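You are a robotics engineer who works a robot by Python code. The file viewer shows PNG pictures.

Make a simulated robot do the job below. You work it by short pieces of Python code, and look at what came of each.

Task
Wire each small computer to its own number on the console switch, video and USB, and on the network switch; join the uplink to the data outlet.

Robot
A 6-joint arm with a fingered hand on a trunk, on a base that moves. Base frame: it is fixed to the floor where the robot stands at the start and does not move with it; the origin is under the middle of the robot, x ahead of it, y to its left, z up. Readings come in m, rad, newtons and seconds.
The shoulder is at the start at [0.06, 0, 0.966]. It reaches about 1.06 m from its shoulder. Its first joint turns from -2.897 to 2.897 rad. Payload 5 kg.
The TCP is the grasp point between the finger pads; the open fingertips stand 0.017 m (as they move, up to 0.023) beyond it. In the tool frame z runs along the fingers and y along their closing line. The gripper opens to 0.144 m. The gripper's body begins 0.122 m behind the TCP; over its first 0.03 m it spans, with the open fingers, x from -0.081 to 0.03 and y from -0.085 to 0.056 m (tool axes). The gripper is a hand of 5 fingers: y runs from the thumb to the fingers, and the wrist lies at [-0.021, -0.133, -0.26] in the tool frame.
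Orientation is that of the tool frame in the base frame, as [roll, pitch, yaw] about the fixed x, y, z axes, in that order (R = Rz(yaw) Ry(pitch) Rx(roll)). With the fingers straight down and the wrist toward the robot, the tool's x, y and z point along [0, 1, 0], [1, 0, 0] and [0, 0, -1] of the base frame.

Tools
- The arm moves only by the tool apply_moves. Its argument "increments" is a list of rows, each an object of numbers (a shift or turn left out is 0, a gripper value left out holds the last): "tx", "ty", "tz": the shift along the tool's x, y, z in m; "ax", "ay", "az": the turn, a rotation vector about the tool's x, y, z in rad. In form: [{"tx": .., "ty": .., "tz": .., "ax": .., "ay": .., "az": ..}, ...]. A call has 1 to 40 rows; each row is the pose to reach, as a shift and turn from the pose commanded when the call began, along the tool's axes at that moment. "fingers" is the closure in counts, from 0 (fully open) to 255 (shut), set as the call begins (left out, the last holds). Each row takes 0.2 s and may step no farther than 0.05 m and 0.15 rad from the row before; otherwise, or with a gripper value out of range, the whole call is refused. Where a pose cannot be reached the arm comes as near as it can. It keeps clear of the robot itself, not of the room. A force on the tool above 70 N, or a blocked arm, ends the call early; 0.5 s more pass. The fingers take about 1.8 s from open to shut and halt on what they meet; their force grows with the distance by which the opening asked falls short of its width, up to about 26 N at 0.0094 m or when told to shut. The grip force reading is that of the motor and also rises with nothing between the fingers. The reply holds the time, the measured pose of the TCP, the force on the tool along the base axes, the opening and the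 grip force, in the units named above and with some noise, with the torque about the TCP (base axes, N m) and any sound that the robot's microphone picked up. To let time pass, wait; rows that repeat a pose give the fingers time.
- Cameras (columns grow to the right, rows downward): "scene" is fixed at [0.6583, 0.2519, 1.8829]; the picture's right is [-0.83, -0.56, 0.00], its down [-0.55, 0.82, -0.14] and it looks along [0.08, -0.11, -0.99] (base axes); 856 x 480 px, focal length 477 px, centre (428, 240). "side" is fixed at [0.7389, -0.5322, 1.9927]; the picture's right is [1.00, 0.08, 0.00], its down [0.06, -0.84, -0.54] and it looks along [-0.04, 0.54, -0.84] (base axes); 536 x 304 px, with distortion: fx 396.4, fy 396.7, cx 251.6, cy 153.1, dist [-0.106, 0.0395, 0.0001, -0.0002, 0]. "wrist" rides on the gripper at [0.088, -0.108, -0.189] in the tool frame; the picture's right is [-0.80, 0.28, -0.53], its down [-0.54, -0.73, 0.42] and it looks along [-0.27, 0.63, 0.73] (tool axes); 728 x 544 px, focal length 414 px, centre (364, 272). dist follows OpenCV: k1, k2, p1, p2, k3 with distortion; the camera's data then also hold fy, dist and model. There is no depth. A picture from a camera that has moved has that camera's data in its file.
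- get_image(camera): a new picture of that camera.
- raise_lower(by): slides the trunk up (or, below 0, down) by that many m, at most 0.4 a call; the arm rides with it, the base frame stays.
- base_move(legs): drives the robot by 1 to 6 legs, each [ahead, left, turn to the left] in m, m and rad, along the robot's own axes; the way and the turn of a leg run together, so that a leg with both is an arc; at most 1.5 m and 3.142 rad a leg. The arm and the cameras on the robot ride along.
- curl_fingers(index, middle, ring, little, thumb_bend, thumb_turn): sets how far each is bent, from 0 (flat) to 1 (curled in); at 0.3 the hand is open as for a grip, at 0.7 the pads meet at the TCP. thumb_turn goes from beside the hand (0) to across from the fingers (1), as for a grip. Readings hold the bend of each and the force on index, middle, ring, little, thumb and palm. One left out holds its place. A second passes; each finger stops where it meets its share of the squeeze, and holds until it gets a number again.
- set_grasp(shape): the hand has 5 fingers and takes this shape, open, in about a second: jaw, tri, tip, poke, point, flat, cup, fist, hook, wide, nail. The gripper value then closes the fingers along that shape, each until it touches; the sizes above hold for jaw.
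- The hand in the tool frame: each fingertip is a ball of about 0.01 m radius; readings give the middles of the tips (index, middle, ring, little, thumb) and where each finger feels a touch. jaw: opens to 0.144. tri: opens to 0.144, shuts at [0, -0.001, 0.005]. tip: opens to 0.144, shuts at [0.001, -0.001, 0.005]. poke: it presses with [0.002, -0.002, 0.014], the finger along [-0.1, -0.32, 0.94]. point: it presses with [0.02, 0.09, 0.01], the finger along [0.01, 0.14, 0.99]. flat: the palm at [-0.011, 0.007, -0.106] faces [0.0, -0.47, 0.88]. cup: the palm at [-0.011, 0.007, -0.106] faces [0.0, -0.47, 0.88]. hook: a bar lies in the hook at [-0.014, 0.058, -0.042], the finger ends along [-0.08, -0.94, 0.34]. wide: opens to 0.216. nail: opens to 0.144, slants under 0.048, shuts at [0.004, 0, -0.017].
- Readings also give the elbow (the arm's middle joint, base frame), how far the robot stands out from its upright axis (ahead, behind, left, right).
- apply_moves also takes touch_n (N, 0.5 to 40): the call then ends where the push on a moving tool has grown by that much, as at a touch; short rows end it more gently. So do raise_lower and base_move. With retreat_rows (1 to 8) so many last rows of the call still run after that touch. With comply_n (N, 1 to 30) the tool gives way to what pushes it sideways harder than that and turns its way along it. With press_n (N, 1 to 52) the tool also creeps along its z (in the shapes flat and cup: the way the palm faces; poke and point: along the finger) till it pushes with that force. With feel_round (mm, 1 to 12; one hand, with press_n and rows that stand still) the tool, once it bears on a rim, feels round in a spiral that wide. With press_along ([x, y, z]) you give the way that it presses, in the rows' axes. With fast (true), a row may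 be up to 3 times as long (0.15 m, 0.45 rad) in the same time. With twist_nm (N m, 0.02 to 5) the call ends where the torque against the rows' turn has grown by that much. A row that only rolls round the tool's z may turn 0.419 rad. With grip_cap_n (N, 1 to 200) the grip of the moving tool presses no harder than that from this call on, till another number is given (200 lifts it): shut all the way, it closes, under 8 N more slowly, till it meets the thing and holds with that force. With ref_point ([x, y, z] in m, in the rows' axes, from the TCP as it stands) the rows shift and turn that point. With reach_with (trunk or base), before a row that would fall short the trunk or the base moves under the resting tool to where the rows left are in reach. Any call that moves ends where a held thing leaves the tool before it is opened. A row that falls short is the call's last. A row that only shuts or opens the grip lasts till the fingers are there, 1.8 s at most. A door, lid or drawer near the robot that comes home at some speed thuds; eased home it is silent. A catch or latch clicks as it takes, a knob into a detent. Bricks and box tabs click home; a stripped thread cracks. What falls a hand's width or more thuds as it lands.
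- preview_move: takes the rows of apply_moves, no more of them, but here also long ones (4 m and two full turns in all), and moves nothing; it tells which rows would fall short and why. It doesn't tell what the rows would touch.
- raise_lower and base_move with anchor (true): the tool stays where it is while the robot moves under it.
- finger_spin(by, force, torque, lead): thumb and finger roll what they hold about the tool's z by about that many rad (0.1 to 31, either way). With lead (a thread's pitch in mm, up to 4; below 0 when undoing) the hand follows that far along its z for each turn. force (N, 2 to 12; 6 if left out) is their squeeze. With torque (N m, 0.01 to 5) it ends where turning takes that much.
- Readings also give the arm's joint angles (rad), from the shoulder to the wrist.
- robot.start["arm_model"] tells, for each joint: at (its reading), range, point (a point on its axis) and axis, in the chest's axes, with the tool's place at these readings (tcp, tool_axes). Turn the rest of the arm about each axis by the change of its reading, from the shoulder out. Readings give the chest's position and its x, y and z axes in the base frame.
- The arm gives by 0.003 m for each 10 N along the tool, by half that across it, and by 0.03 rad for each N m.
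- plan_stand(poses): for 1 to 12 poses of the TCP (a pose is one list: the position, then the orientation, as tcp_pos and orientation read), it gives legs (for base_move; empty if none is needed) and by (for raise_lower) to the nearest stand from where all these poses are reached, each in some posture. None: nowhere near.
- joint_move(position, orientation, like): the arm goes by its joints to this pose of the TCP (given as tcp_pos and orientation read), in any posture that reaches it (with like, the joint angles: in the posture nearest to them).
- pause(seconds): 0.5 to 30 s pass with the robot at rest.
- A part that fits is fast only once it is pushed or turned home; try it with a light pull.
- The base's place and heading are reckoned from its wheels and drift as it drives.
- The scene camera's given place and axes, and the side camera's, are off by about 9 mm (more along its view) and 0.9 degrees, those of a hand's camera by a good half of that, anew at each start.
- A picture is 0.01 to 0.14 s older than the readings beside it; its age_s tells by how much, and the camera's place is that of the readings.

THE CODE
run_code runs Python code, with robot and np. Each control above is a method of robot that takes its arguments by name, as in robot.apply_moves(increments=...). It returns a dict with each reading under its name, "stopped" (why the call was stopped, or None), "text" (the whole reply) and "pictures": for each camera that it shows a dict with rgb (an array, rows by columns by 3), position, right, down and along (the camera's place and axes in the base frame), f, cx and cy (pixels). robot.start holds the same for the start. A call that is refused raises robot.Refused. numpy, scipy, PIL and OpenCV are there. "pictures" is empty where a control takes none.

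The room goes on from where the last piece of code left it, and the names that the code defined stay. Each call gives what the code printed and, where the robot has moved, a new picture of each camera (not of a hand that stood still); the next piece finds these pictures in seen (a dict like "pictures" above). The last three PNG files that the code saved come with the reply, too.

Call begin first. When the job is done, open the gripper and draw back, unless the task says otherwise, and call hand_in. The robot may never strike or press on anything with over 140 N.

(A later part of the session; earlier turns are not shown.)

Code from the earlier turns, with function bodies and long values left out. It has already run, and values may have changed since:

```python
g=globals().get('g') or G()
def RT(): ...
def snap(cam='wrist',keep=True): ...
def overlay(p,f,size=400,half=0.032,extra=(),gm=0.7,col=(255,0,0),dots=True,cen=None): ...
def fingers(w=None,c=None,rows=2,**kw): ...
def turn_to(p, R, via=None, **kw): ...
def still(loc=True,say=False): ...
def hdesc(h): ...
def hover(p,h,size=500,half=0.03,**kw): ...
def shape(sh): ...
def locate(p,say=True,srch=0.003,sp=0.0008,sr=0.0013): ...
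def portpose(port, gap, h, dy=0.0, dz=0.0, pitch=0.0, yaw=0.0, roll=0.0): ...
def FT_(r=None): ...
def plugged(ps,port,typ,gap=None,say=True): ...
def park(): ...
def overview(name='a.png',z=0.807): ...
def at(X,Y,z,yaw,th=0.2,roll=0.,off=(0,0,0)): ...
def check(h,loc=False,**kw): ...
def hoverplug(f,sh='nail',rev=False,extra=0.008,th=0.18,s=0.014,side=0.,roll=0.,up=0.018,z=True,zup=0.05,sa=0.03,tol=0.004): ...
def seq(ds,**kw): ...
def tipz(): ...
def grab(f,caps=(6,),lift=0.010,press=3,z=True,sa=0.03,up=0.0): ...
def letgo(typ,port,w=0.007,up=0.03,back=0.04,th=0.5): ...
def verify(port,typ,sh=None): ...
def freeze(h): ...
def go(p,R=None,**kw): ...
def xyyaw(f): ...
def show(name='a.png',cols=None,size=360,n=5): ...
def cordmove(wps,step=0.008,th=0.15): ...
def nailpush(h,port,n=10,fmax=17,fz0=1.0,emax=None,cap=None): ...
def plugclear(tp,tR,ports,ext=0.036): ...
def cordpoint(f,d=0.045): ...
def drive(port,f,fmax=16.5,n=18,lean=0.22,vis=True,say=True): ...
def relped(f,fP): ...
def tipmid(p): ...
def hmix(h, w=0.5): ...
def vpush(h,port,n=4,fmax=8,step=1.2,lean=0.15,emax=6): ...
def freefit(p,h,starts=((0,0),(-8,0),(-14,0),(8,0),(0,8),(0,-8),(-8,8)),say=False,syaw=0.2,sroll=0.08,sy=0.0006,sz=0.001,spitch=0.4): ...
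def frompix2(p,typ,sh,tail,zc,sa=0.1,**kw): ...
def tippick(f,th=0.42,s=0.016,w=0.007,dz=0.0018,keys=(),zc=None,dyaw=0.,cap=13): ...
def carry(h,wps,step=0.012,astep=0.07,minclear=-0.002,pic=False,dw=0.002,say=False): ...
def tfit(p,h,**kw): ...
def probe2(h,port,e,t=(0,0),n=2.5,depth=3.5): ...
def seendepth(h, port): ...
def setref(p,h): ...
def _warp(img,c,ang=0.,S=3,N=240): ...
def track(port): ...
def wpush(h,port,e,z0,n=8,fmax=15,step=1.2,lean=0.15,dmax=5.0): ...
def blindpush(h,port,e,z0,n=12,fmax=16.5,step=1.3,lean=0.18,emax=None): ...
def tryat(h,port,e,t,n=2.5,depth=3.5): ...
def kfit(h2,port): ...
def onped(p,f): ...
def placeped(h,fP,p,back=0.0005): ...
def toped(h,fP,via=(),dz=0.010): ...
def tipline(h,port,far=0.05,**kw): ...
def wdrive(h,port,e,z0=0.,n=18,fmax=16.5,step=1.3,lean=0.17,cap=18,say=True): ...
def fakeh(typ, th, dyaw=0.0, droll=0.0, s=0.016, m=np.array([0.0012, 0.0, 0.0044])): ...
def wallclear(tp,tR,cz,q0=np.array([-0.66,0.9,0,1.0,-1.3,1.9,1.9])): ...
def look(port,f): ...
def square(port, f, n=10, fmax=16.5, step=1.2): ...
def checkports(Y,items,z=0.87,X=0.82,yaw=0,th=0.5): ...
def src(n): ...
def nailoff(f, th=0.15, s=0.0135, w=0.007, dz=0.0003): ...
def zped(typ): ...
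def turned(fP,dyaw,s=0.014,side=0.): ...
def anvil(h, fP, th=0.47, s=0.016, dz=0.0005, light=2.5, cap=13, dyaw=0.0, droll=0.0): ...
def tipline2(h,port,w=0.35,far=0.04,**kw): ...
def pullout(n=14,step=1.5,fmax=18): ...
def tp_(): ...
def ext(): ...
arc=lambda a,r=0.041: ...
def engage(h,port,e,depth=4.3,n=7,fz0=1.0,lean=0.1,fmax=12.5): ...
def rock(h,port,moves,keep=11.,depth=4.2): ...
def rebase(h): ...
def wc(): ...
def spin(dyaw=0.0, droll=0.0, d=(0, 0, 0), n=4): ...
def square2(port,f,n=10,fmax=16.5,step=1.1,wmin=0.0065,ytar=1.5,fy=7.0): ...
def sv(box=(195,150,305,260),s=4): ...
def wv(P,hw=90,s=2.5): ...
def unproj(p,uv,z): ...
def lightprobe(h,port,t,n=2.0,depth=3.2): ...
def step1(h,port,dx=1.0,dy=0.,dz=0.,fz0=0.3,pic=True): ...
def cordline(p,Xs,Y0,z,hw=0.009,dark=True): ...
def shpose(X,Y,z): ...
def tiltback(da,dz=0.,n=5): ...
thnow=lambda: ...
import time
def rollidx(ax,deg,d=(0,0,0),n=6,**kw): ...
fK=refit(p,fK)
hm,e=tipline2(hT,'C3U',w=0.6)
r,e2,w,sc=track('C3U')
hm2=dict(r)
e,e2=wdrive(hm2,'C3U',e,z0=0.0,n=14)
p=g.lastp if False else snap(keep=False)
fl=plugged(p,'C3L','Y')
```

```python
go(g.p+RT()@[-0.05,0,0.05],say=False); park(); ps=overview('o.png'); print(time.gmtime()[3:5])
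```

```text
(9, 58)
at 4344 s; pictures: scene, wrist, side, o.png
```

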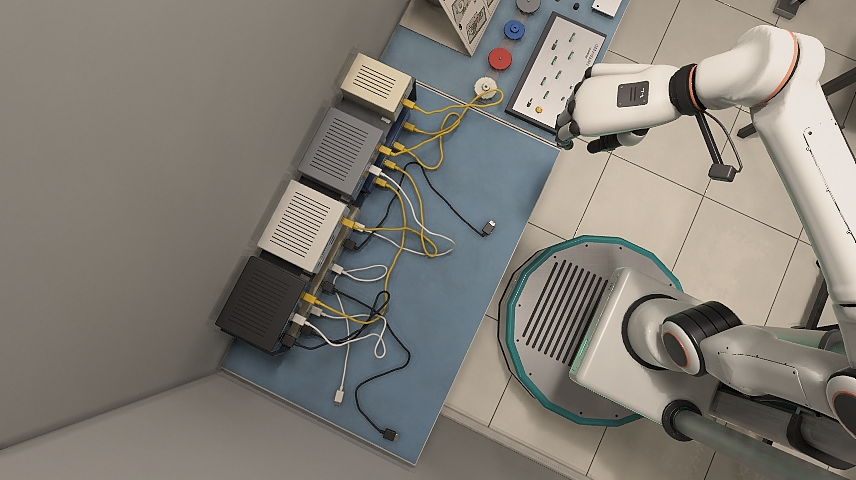

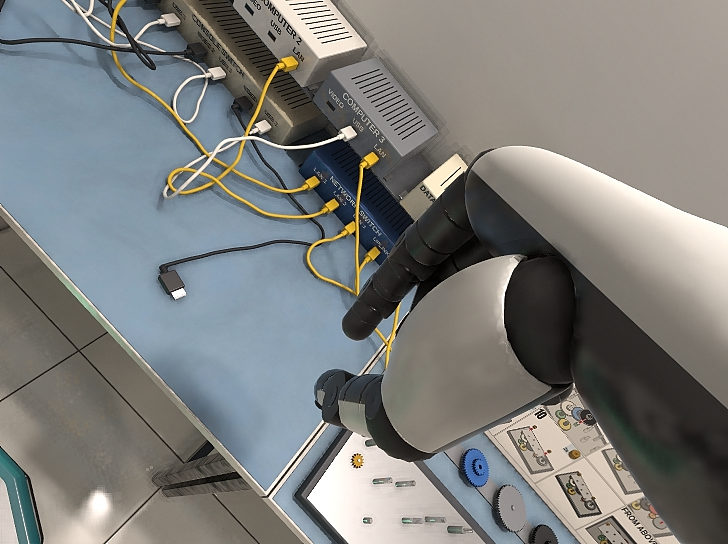

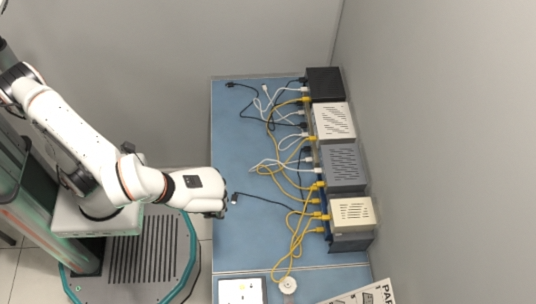

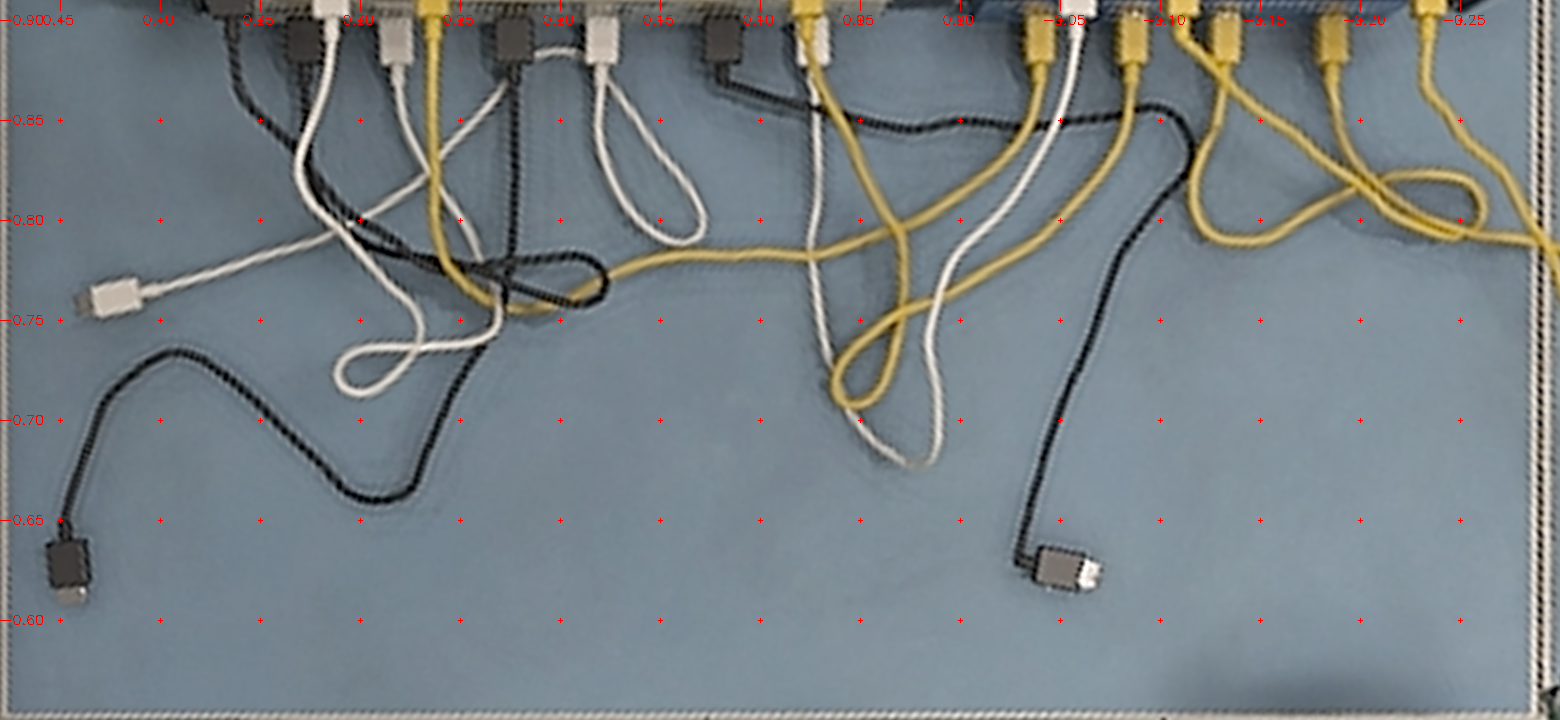

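```python
turn_to(*at(0.66,-0.08,1.03,50,0.2),say=False); turn_to(*at(0.63,-0.06,0.98,-40,0.25),say=False); shape('nail')
X,Y,yw=xyyaw(fK)
f=hoverplug(fK,th=0.32,s=0.0155,tol=0.007); g.f=f
h=grab(f,caps=(5,10),lift=0.008); g.cap=10
show(size=400)
```

```text
hover K pos [ 0.6242 -0.0612  0.8058] yaw/pitch/roll [-101.3   -0.3    1.3] n 1 rms 0.25 sd [0.18 0.1  0.27] moved 0.0026 0.09 edge 74 loc None w 0.0276
down t 4364.4 ballz [ 8.2 10. ] touch-tip [[-6.5, -7.5, 8.4], [-4.3, 8.6, 11.9]] ff 2.3 1.4 F [-0.2 -0.3  2.9] w 0.0276 [2.3, 0.0, 0.0, 0.1, 1.4, 0.1]
height fix -0.0003
open  K tilt 17.7 yaw -0.1 roll 0.8 pinch(mm) [-13.8   0.1   5.2] tip [23.6  0.  -5. ] rms 0.26 sd [0.19 0.09 0.28 1.02 0.97 0.59]
shut  K tilt 19.6 yaw -1.6 roll 1.8 pinch(mm) [-14.   -0.6   5.4] tip [23.3 -1.4 -4.2] rms 0.14 sd [0.19 0.25 0.36 1.32 1.08 0.63] 
 t 4366.6 ballz [ 9.2 11.2] touch-tip [[-0.8, -9.1, 1.9], [-1.7, 8.9, 1.8]] ff 4.1 3.6 F [-0.1 -0.1  1.4] w 0.0164
held  K tilt 18.4 yaw -2.3 roll 2.0 pinch(mm) [-13.8  -0.7   5.9] tip [23.2 -1.8 -4.2] rms 0.17 sd [0.24 0.35 0.51 1.29 1.03 0.58] ff 3.2 3.1 w 0.016
t 4368.1 ballz [16.3 18.3] touch-tip [[-0.5, -8.3, -0.4], [0.3, 8.9, 1.8]] ff 3.2 3.1 F [ 0.4  0.1 -0.2] w 0.016
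at 4368 s; pictures: scene, wrist, side, a.png
```

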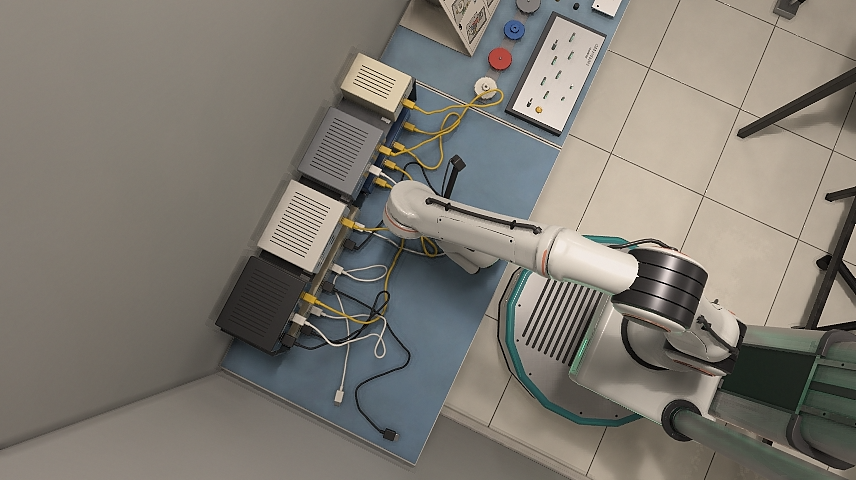

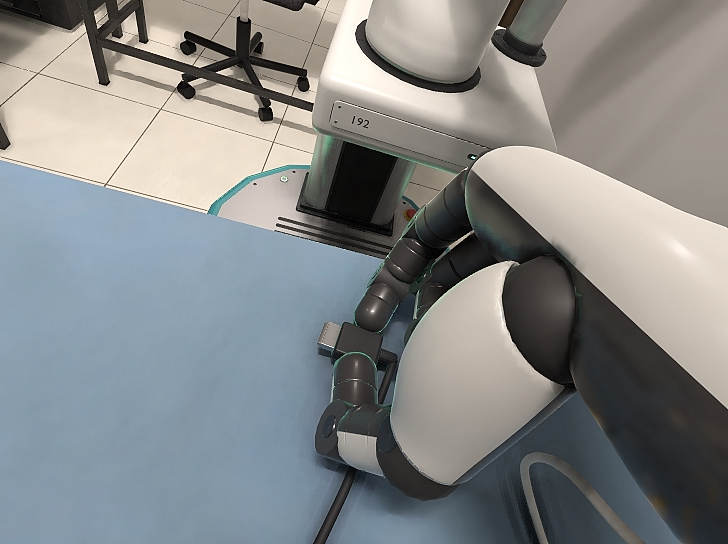

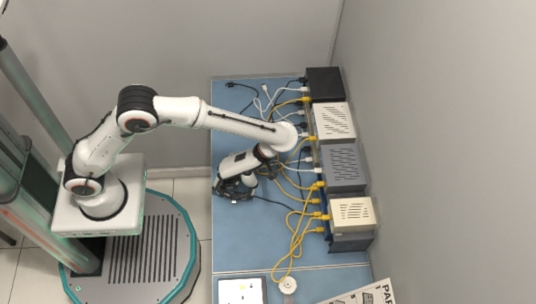

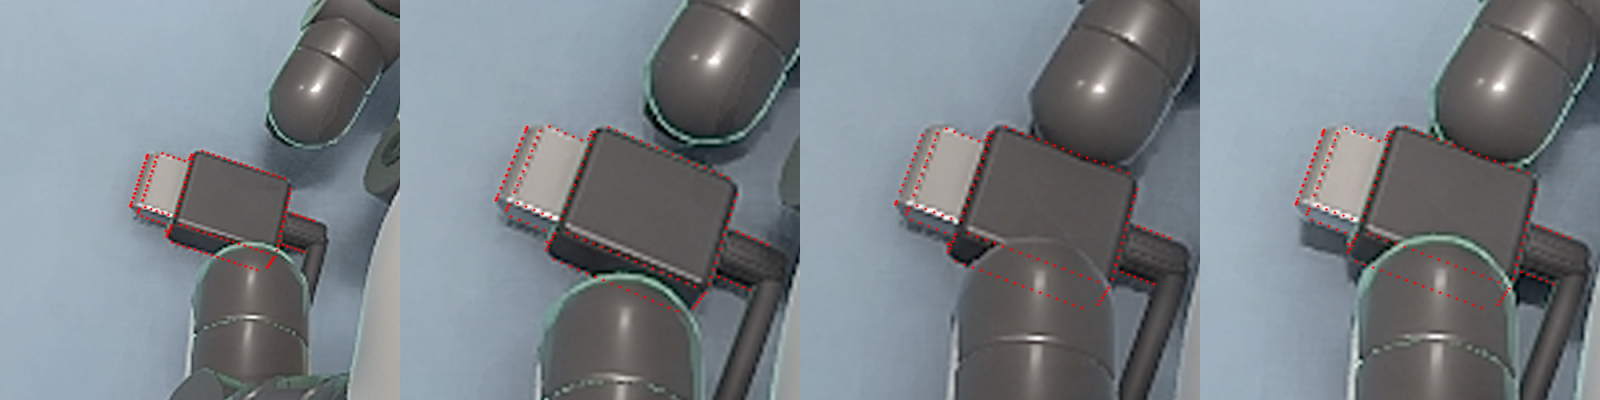

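```python
fingers(c=255,rows=4,grip_cap_n=15); g.cap=15; print(tipz())
fingers(c=255,rows=4,grip_cap_n=21); g.cap=21; print(tipz())
h=check(h); hK=freeze(h)
for gap in (0.0,-0.005,-0.009): print(gap,plugclear(*portpose('C3V',gap,hK),['C3U','C2L']), plugclear(*portpose('C3V',gap,hK,roll=-0.035),['C3U'])[3])
show(size=400)
```

```text
t 4369.1 ballz [16.3 17.4] touch-tip [[-1.2, -8.3, 0.5], [-0.1, 9.8, 1.7]] ff 5.5 5.4 F [ 0.3 -0.1 -0.3] w 0.0148
t 4370.0 ballz [16.3 17.7] touch-tip [[-1.0, -8.9, 2.5], [-1.2, 8.1, 1.7]] ff 7.9 7.8 F [-0.   0.3 -0.2] w 0.0141
held  K tilt 19.5 yaw -0.8 roll 2.0 pinch(mm) [-14.3  -0.3   6.2] tip [23.4 -0.8 -3.3] rms 0.17 sd [0.24 0.35 0.5  1.5  1.07 0.61] ff 8.0 7.9 w 0.0141
0.0 (0.0, 0.99, (np.float64(0.0182), 'hand(0.007, 0.06, -0.055)', 'dev'), {'C3U': (np.float64(-0.0008), 'hand(0.003, 0.044, -0.025)'), 'C2L': (np.float64(0.0019), 'hand(0.003, -0.054, -0.025)')}) {'C3U': (np.float64(0.0007), 'hand(0.003, 0.044, -0.025)')}
-0.005 (0.0, 1.0, (np.float64(0.0133), 'hand(0.007, 0.06, -0.055)', 'dev'), {'C3U': (np.float64(-0.0013), 'hand(0.003, 0.044, -0.025)'), 'C2L': (np.float64(0.0017), 'hand(0.003, -0.054, -0.025)')}) {'C3U': (np.float64(0.0002), 'hand(0.003, 0.044, -0.025)')}
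-0.009 (0.0, 1.01, (np.float64(0.0095), 'hand(0.007, 0.06, -0.055)', 'dev'), {'C3U': (np.float64(-0.0013), 'hand(0.003, 0.044, -0.025)'), 'C2L': (np.float64(0.0017), 'hand(0.003, -0.054, -0.025)')}) {'C3U': (np.float64(0.0002), 'hand(0.003, 0.044, -0.025)')}
at 4371 s; pictures: scene, wrist, side, a.png
```

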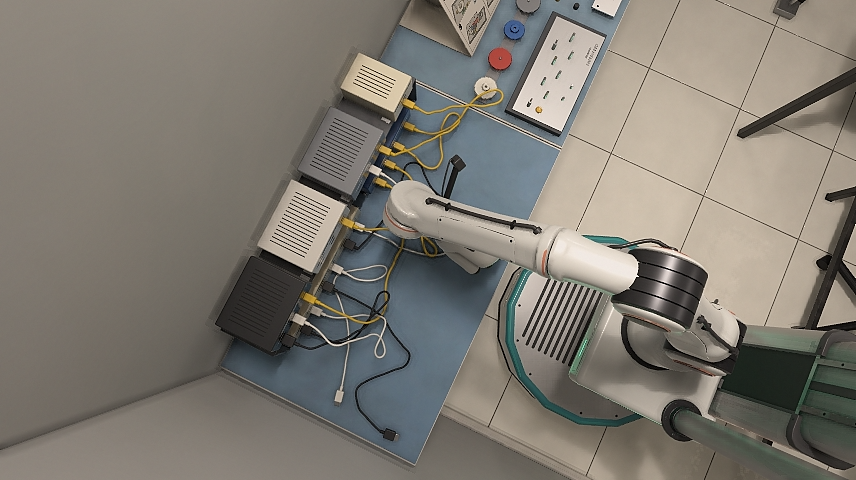

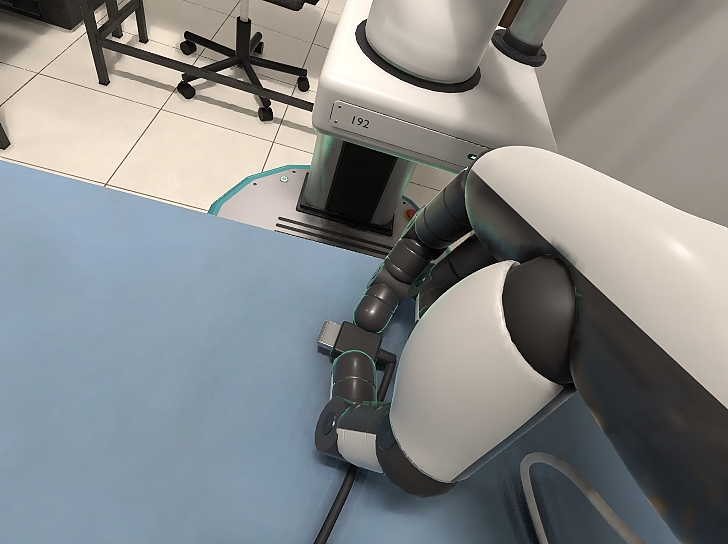

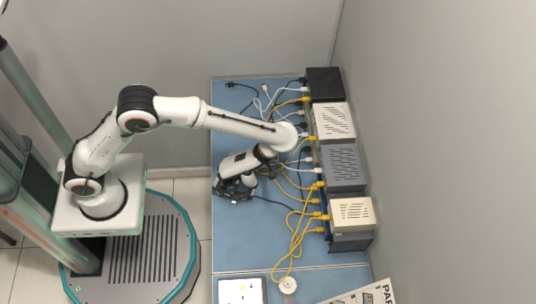

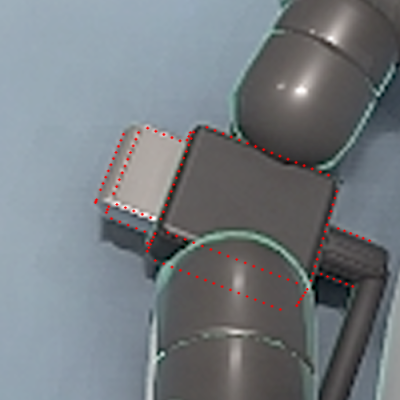

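```python
fingers(c=255,rows=2,grip_cap_n=17); g.cap=17
wps=[(0.645,-0.075,0.845,-100),(0.68,-0.085,0.89,-90),(0.71,-0.075,0.93,-50),(0.755,-0.05,0.955,-15),(0.79,-0.01,0.955,0)]
hK=carry(hK,wps,step=0.008,astep=0.05,say=True); print(g.lost, g.r['chest position'])
p=still(); h4=tfit(p,hK); print(hdesc(h4)[:90]); g.ims.append(hover(p,h4)); sv((230,130,360,260))
show(size=500)
```

```text
[0.645, -0.075, 0.845, -100.0] t 4372.7 ballz [49.4 50.3] touch-tip [[-1.3, -8.1, 0.3], [-0.8, 9.8, 3.2]] ff 7.5 7.2 F [ 0.4 -0.2 -0.4] w 0.0135
  [0.68, -0.085, 0.89, -90.0] t 4374.7 ballz [95.3 96. ] touch-tip [[-2.2, -6.5, 1.1], [-1.3, 8.9, 3.0]] ff 7.6 7.2 F [ 0.8 -0.6  0. ] w 0.0135
  [0.71, -0.075, 0.93, -50.0] t 4377.9 ballz [136.9 137.5] touch-tip [[-2.2, -6.6, 2.0], [-1.0, 9.7, 2.6]] ff 7.2 7.3 F [-0.5 -0.2  0.1] w 0.0136
  [0.755, -0.05, 0.955, -15.0] t 4381.0 ballz [158.9 159.6] touch-tip [[-2.2, -6.5, 2.1], [-0.8, 8.6, 3.3]] ff 7.3 7.1 F [-0.1 -0.3  0.3] w 0.0136
  [0.79, -0.01, 0.955, 0.0] t 4382.8 ballz [160.3 160.7] touch-tip [[-1.1, -6.7, 1.9], [-1.1, 9.4, 3.1]] ff 7.4 7.1 F [0.3 0.2 0. ] w 0.0136
False [0.1187, 0.0093, 0.9494]
K tilt 18.0 yaw -0.5 roll 1.4 pinch(mm) [-14.3  -0.9   6. ] tip [23.8 -1.2 -4.1] rms 0.28
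at 4383 s; pictures: scene, wrist, side, a.png
```

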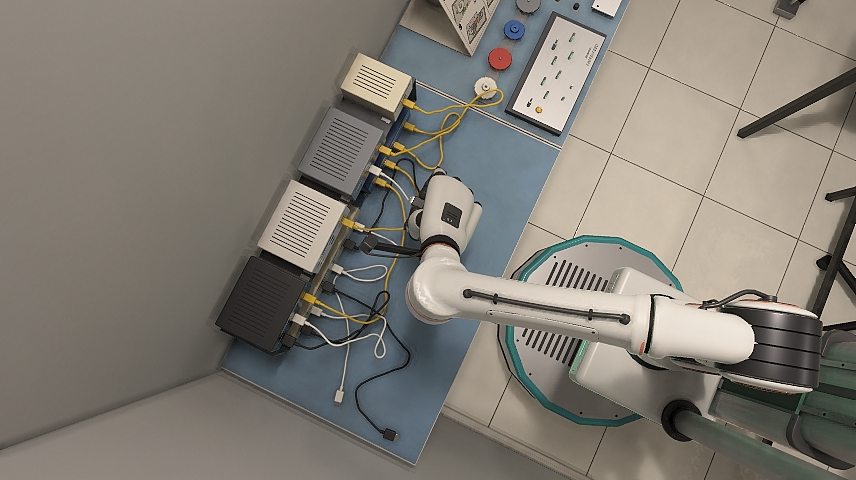

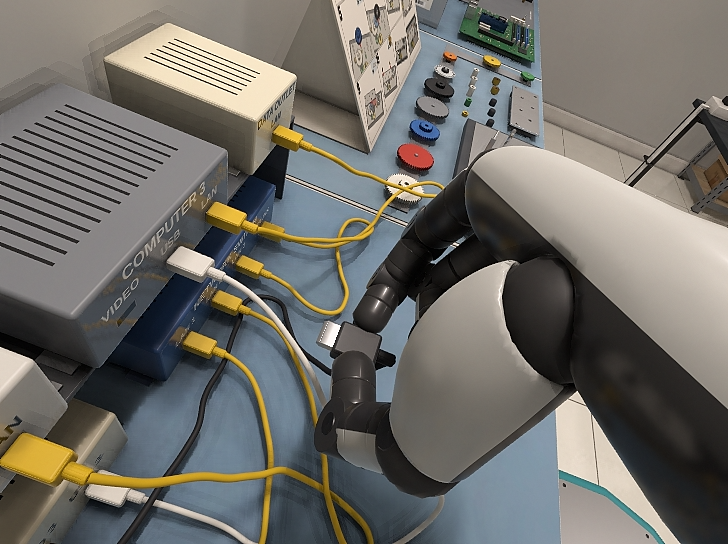

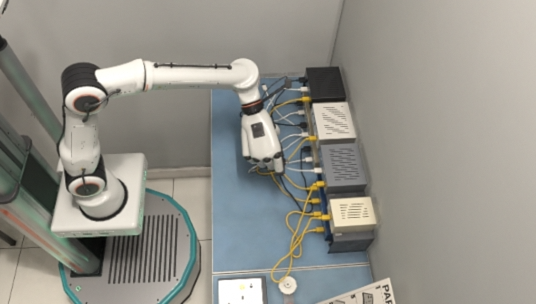

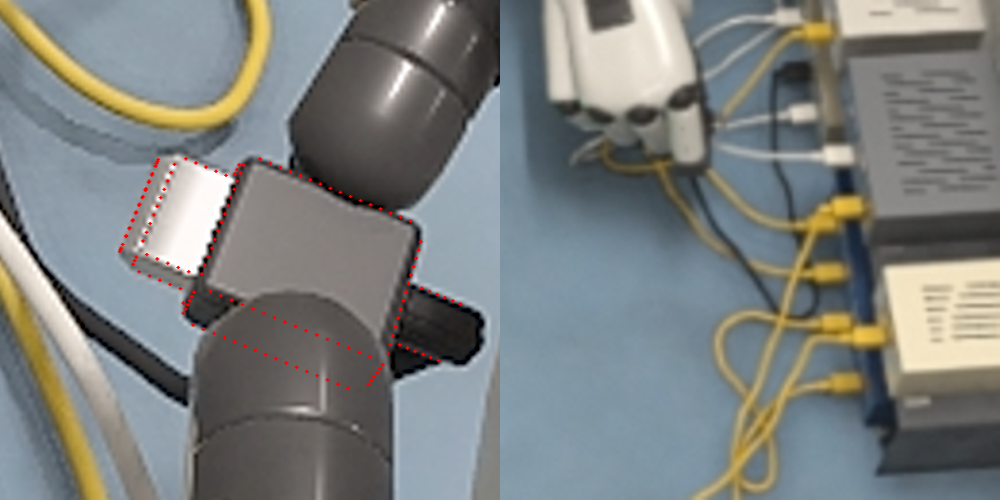

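```python
fingers(c=255,rows=2,grip_cap_n=21); g.cap=21
hK=carry(hK,[(0.815,0.01,0.945,0)],step=0.008,astep=0.05,say=True); print(g.lost)
hm,e=tipline2(hK,'C3V',w=0.6,roll=-0.022); print(g.r['finger forces'],FT_())
show(size=500)
```

```text
[0.815, 0.01, 0.945, 0.0] t 4385.3 ballz [150.6 150.9] touch-tip [[-2.0, -6.9, 1.9], [0.6, 8.7, 3.3]] ff 8.1 7.8 F [ 0.5 -0.5 -0.2] w 0.0135
False
far  K tilt 17.9 yaw -1.8 roll 1.6 pinch(mm) [-14.1  -0.7   6.1] tip [23.5 -1.6 -4. ] rms 0.3
line K tilt 17.7 yaw -2.2 roll 0.8 pinch(mm) [-14.   -0.7   6. ] tip [23.5 -1.7 -4.2] rms 0.4 
 use K tilt 18.8 yaw -1.2 roll 1.7 pinch(mm) [-14.1  -0.7   6.3] tip [23.3 -1.3 -3.6] [-13.5   0.6  -0.3] [-0.   0.1 -1.4] t 4389.3 ballz [136.4 135.9] touch-tip [[-2.0, -7.0, 1.9], [0.3, 8.9, 3.3]] ff 8.2 7.9 F [-0.5 -0.1 -0.4] w 0.0135
  near [-6.2 -0.1  0.5] [-0.   0.1 -1.4] (11, 0.12, array([-0.4,  0.3, -0.2,  0.2,  0.2, -0.5]))
[8.2, 0.1, 0.0, 0.1, 7.9, 0.1] [0.0835 0.018  0.15  ]
at 4391 s; pictures: scene, wrist, side, a.png
```

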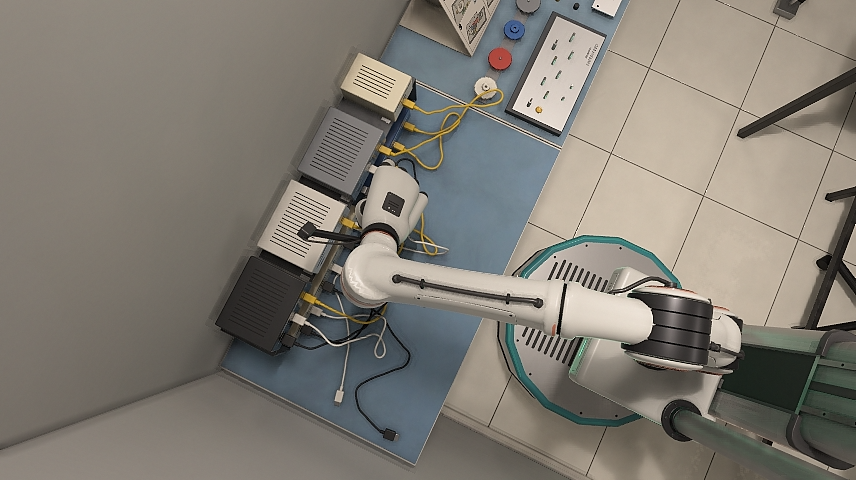

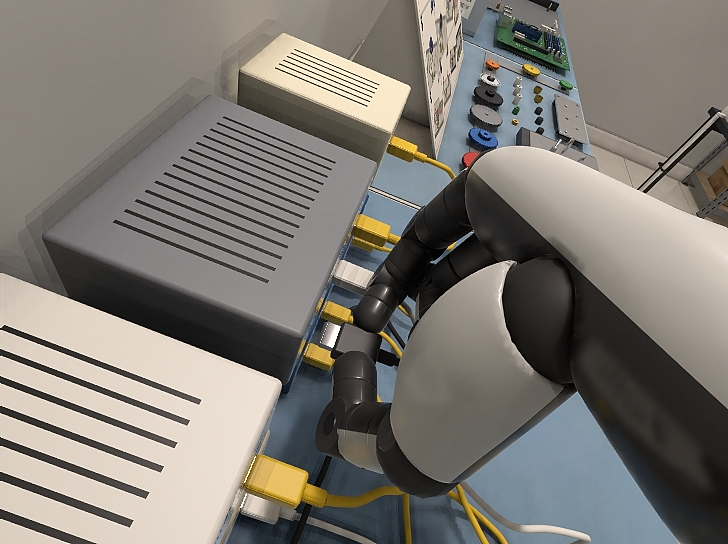

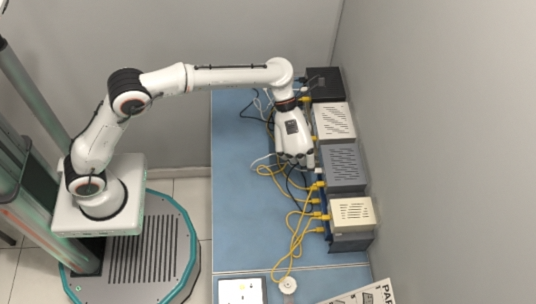

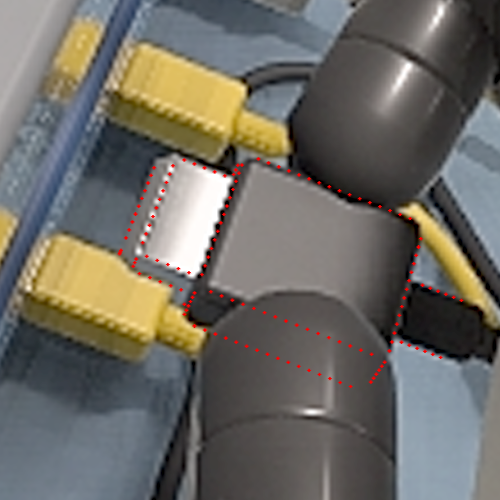

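```python
seq([(3,0,0)]*3,touch_n=2.5); print(tipz())
e=lightprobe(hm,'C3V',(0.0,0.3)); print(g.r['finger forces'])
r,e2,w,sc=track('C3V'); print(e2.round(1),w,sc); g.ims.append(hover(g.lastp,hm))
show(size=500)
```

```text
t 4391.6 ballz [137.1 136.6] touch-tip [[-2.0, -5.3, 1.7], [0.5, 8.5, 2.8]] ff 8.7 8.0 F [-0.3  0.1  0.1] w 0.0135
  try (0.0, 0.3) stop [0.9 0.9 0.6] F [-1.8 -0.3  0.2] Ty 0.00 ff 13.1 w 0.0133 
      from [-2.3 -0.3  0. ]
[13.1, 0.0, 0.0, 0.0, 12.1, 0.0]
[0.9 0.9 0.6] 0.0 0.9258739
at 4398 s; pictures: scene, wrist, side, a.png
```

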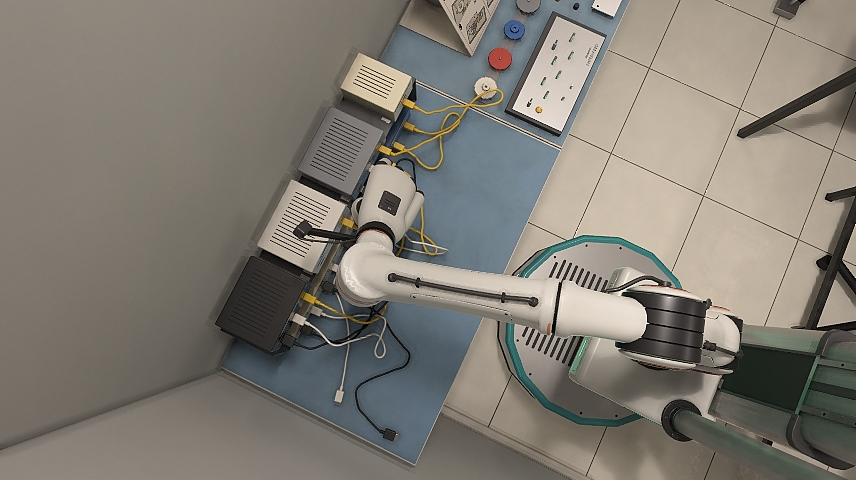

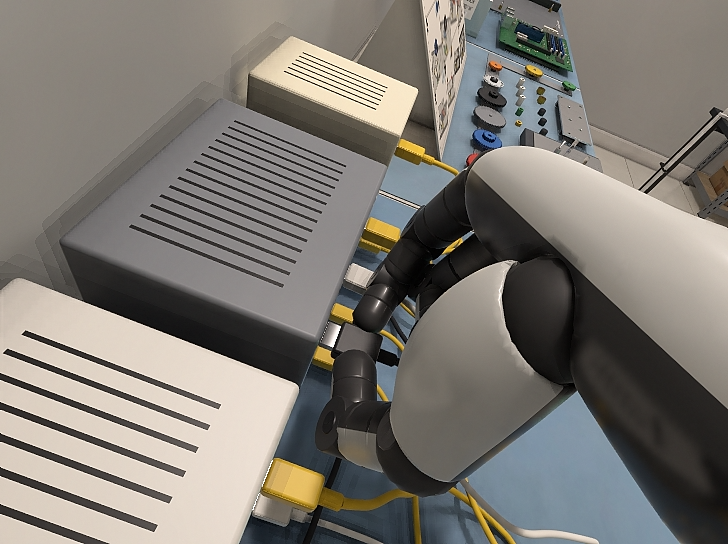

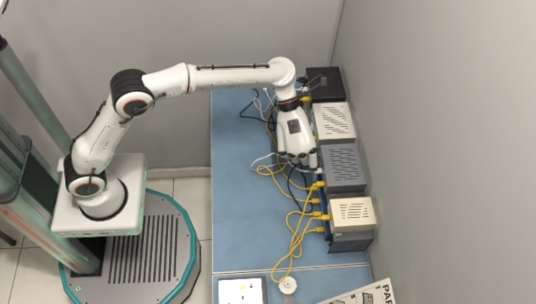

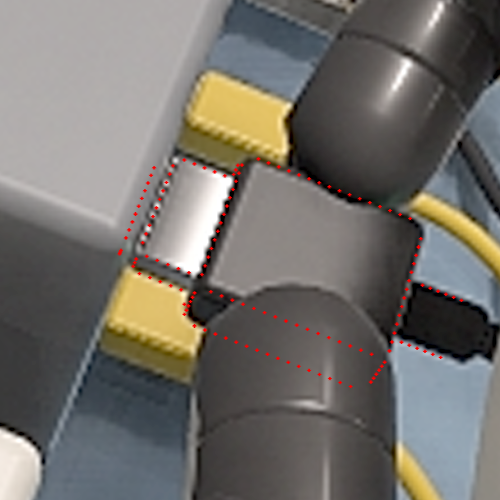

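```python
for k in range(4):
    e,e2,sc=step1(hm,'C3V',1.0,dy=-0.25 if k<2 else 0,pic=(k in (1,3)))
    if FT_()[0]<-8 or sc<0.75: break
print(tipz())
show(size=500)
```

```text
push [1.  0.5 0.6] F [-1.7  0.8  0.6] T [ 0.   -0.04  0.  ] ff 8.1 w 0.0137 | seen [1.  0.7 0.5] turn 0 m 0.92 
  push [1.9 0.  0.3] F [-3.5  0.1  0.5] T [-0.01 -0.05  0.02] ff 17.2 w 0.0138 | seen [1.5 0.3 0.2] turn -1 m 0.90 
  push [ 2.4 -0.1  0.4] F [-4.6  0.1  1. ] T [-0.   -0.03  0.  ] ff 18.7 w 0.0138 | seen [1.8 0.2 0.3] turn -1 m 0.91 
  push [ 3.  -0.1  0.3] F [-7.  -0.1  1.3] T [ 0.   -0.12 -0.03] ff 19.4 w 0.0139 | seen [2.  0.1 0.3] turn -1 m 0.90 
t 4401.9 ballz [137.3 136. ] touch-tip [[-3.8, -6.9, 4.6], [-2.1, 8.7, 4.5]] ff 19.4 18.2 F [-7.  -0.1  1.3] w 0.0139
at 4402 s; pictures: scene, wrist, side, a.png
```

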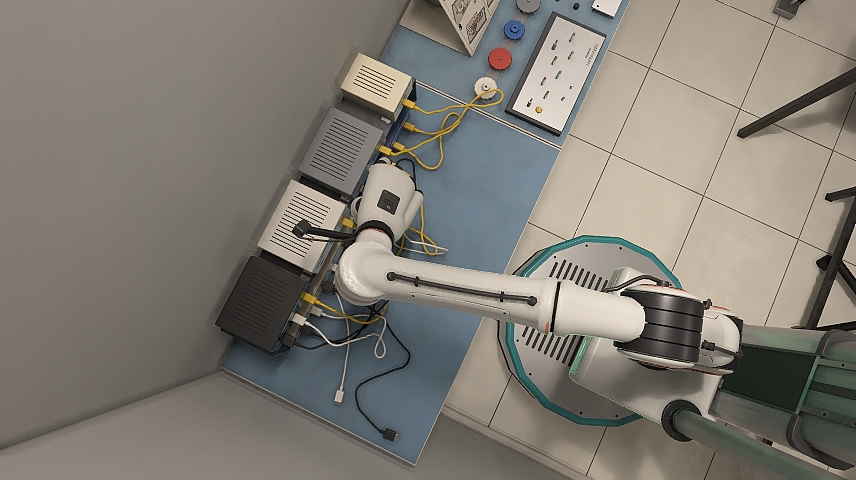

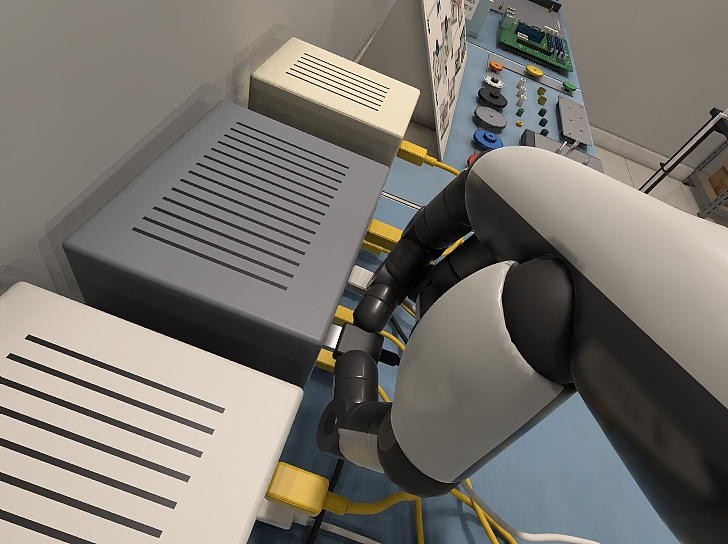

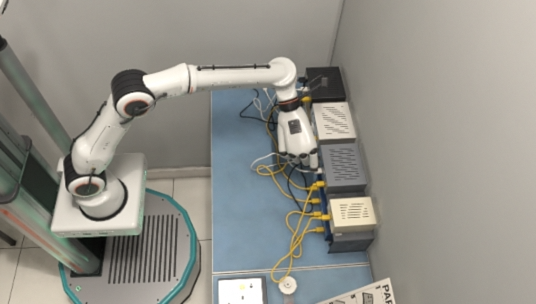

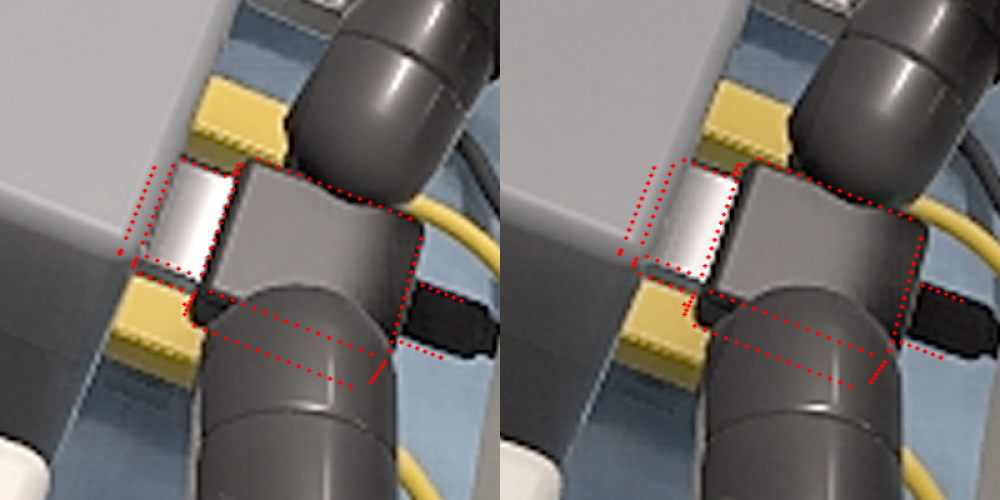

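```python
e,e2=engage(hm,'C3V',e,depth=5.3)
if e2[0]<4.2: e,e2=rock(hm,'C3V',[dict(droll=1.6),dict(dpitch=-1.8)],depth=5.3)
show(size=500)
```

```text
push [ 3.5 -0.   0.3] F [-9.7 -1.3  1.5] ff 20.0 w 0.0139 | seen [2.1 0.5 0.1] turn -2 m 0.89 
  push [ 3.6 -0.1  0.3] F [-11.8   0.1   1.6] ff 19.5 w 0.0139 | seen [2.2 0.1 0.3] turn -1 m 0.89 
  push [4.7 0.1 0.6] F [-13.8  -0.3   1.5] ff 18.2 w 0.0139 | seen [2.5 0.3 0.7] turn -1 m 0.87 
t 4404.6 ballz [138.5 137.2] touch-tip [[-2.1, -7.2, 2.0], [-1.6, 7.9, 3.3]] ff 18.2 18.3 F [-13.8  -0.3   1.5] w 0.0139
  {'droll': 1.6} [4.9 0.4 1.4] F [-11.   -0.8   1.6] T [ 0.01 -0.13 -0.04] w 0.0138 | seen [3.1 0.5 1.5] turn -1 m 0.88
  {'dpitch': -1.8} [4.9 0.5 1.1] F [-10.8   1.1   0.8] T [ 0.05 -0.15 -0.01] w 0.0138 | seen [3.3 0.3 1.4] turn 0 m 0.82
at 4408 s; pictures: scene, wrist, side, a.png
```

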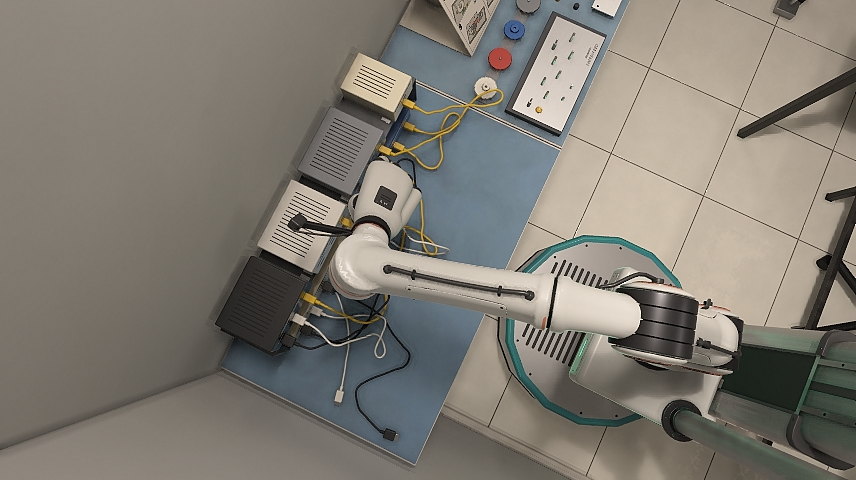

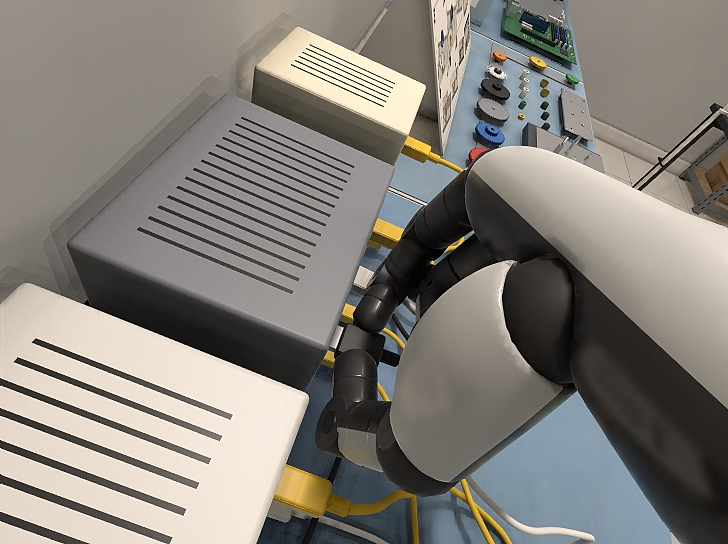

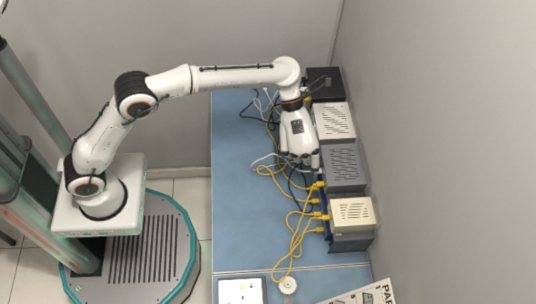

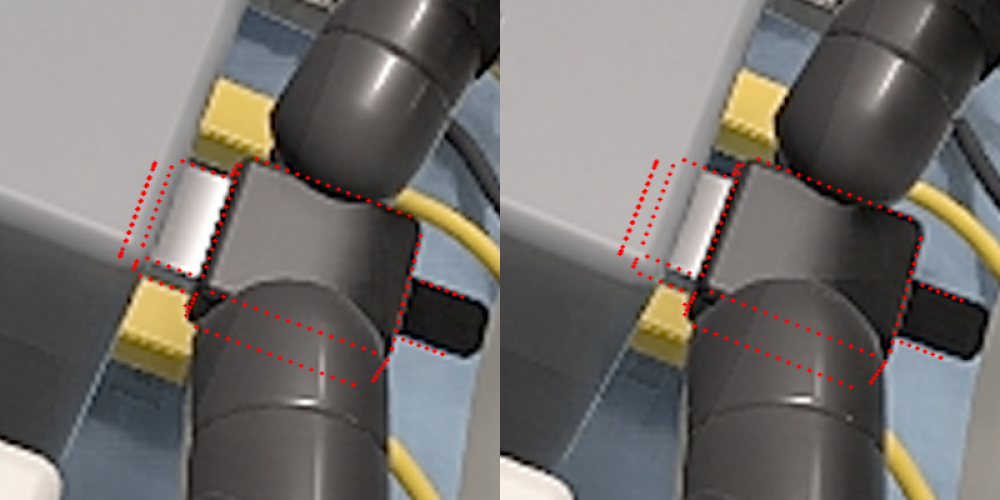

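```python
for k in range(4):
    e,e2,sc=step1(hm,'C3V',1.2,dz=-0.25,fz0=1.0,pic=(k in (1,3)))
    if FT_()[0]<-15 or sc<0.72 or e2[0]>5.2: break
print(tipz()); g.ims.append(hover(g.lastp,hm))
show(size=500)
```

```text
push [5.4 0.6 1.3] F [-12.8  -0.2   2. ] T [ 0.08 -0.17 -0.04] ff 18.2 w 0.0138 | seen [3.6 0.7 1.4] turn -1 m 0.80 
  push [5.8 0.9 1.5] F [-14.2  -0.1   1.7] T [ 0.11 -0.17 -0.02] ff 18.1 w 0.0137 | seen [4.  0.7 1.8] turn 0 m 0.77 
  push [7.8 0.2 1.6] F [-15.3  -0.6   2.7] T [ 0.06 -0.19 -0.1 ] ff 20.6 w 0.0136 | seen [4.2 0.6 1.8] turn -2 m 0.75 
t 4410.6 ballz [137.9 140.1] touch-tip [[-2.9, -7.9, 4.0], [-2.8, 8.3, 6.1]] ff 20.6 20.6 F [-15.3  -0.6   2.7] w 0.0136
at 4411 s; pictures: scene, wrist, side, a.png
```

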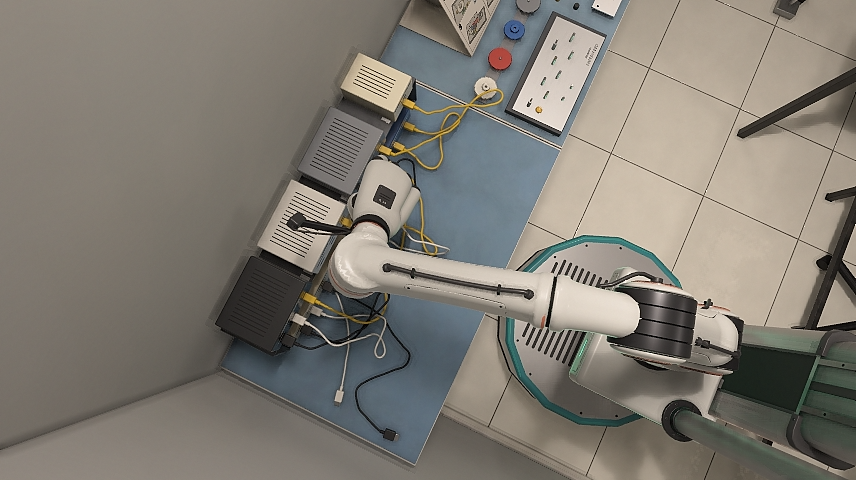

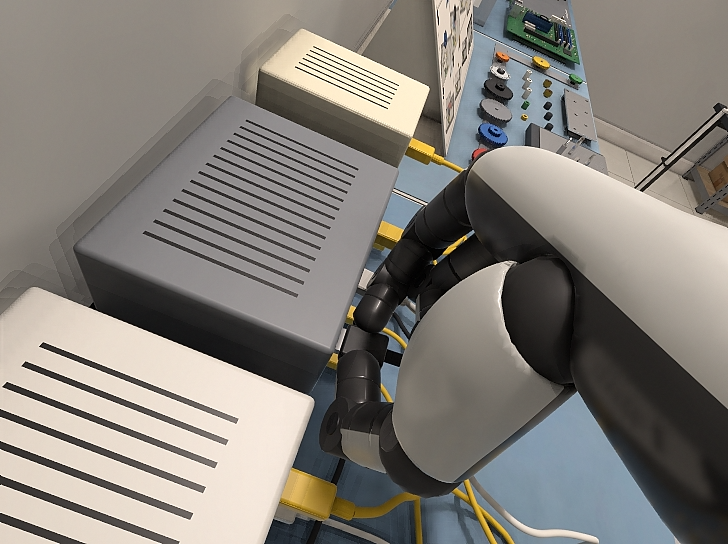

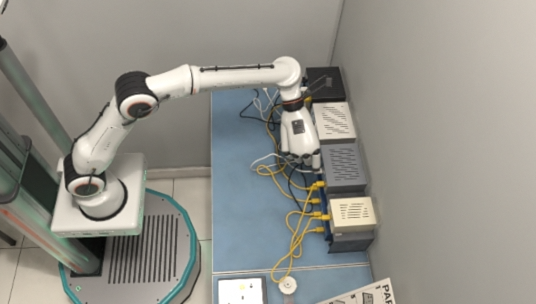

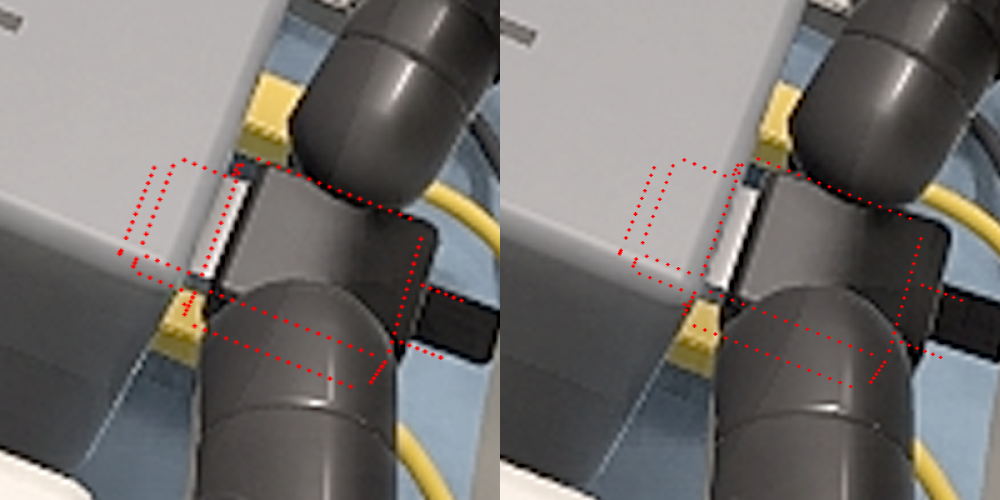

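```python
for k in range(5):
    F=FT_()
    if F[0]>-2.5: break
    seq([(F[0]/2.8,0,0)]*3); print(tipz())
fingers(0.0196+0.003,rows=3,grip_cap_n=200); print(tipz())
p=still(); f=plugged(p,'C3V','K',gap=0.005); g.ims.append(overlay(p,f,500,0.035)); show(size=500)
```

```text
t 4411.6 ballz [137.5 138.1] touch-tip [[-0.9, -7.4, 2.0], [-1.6, 7.9, 2.5]] ff 10.2 10.3 F [-1.5 -0.2  1.5] w 0.0132
t 4413.2 ballz [136.8 137.1] touch-tip [[-4.3, 15.6, 4.4], None] ff 1.2 0.0 F [-0.5  0.3  1.1] w 0.0216
C3V gap 5.8 mm off [-0.3 -0. ] ypr [ 1.1 -0.6  1.1] rms 0.36
at 4414 s; pictures: scene, wrist, side, a.png
```

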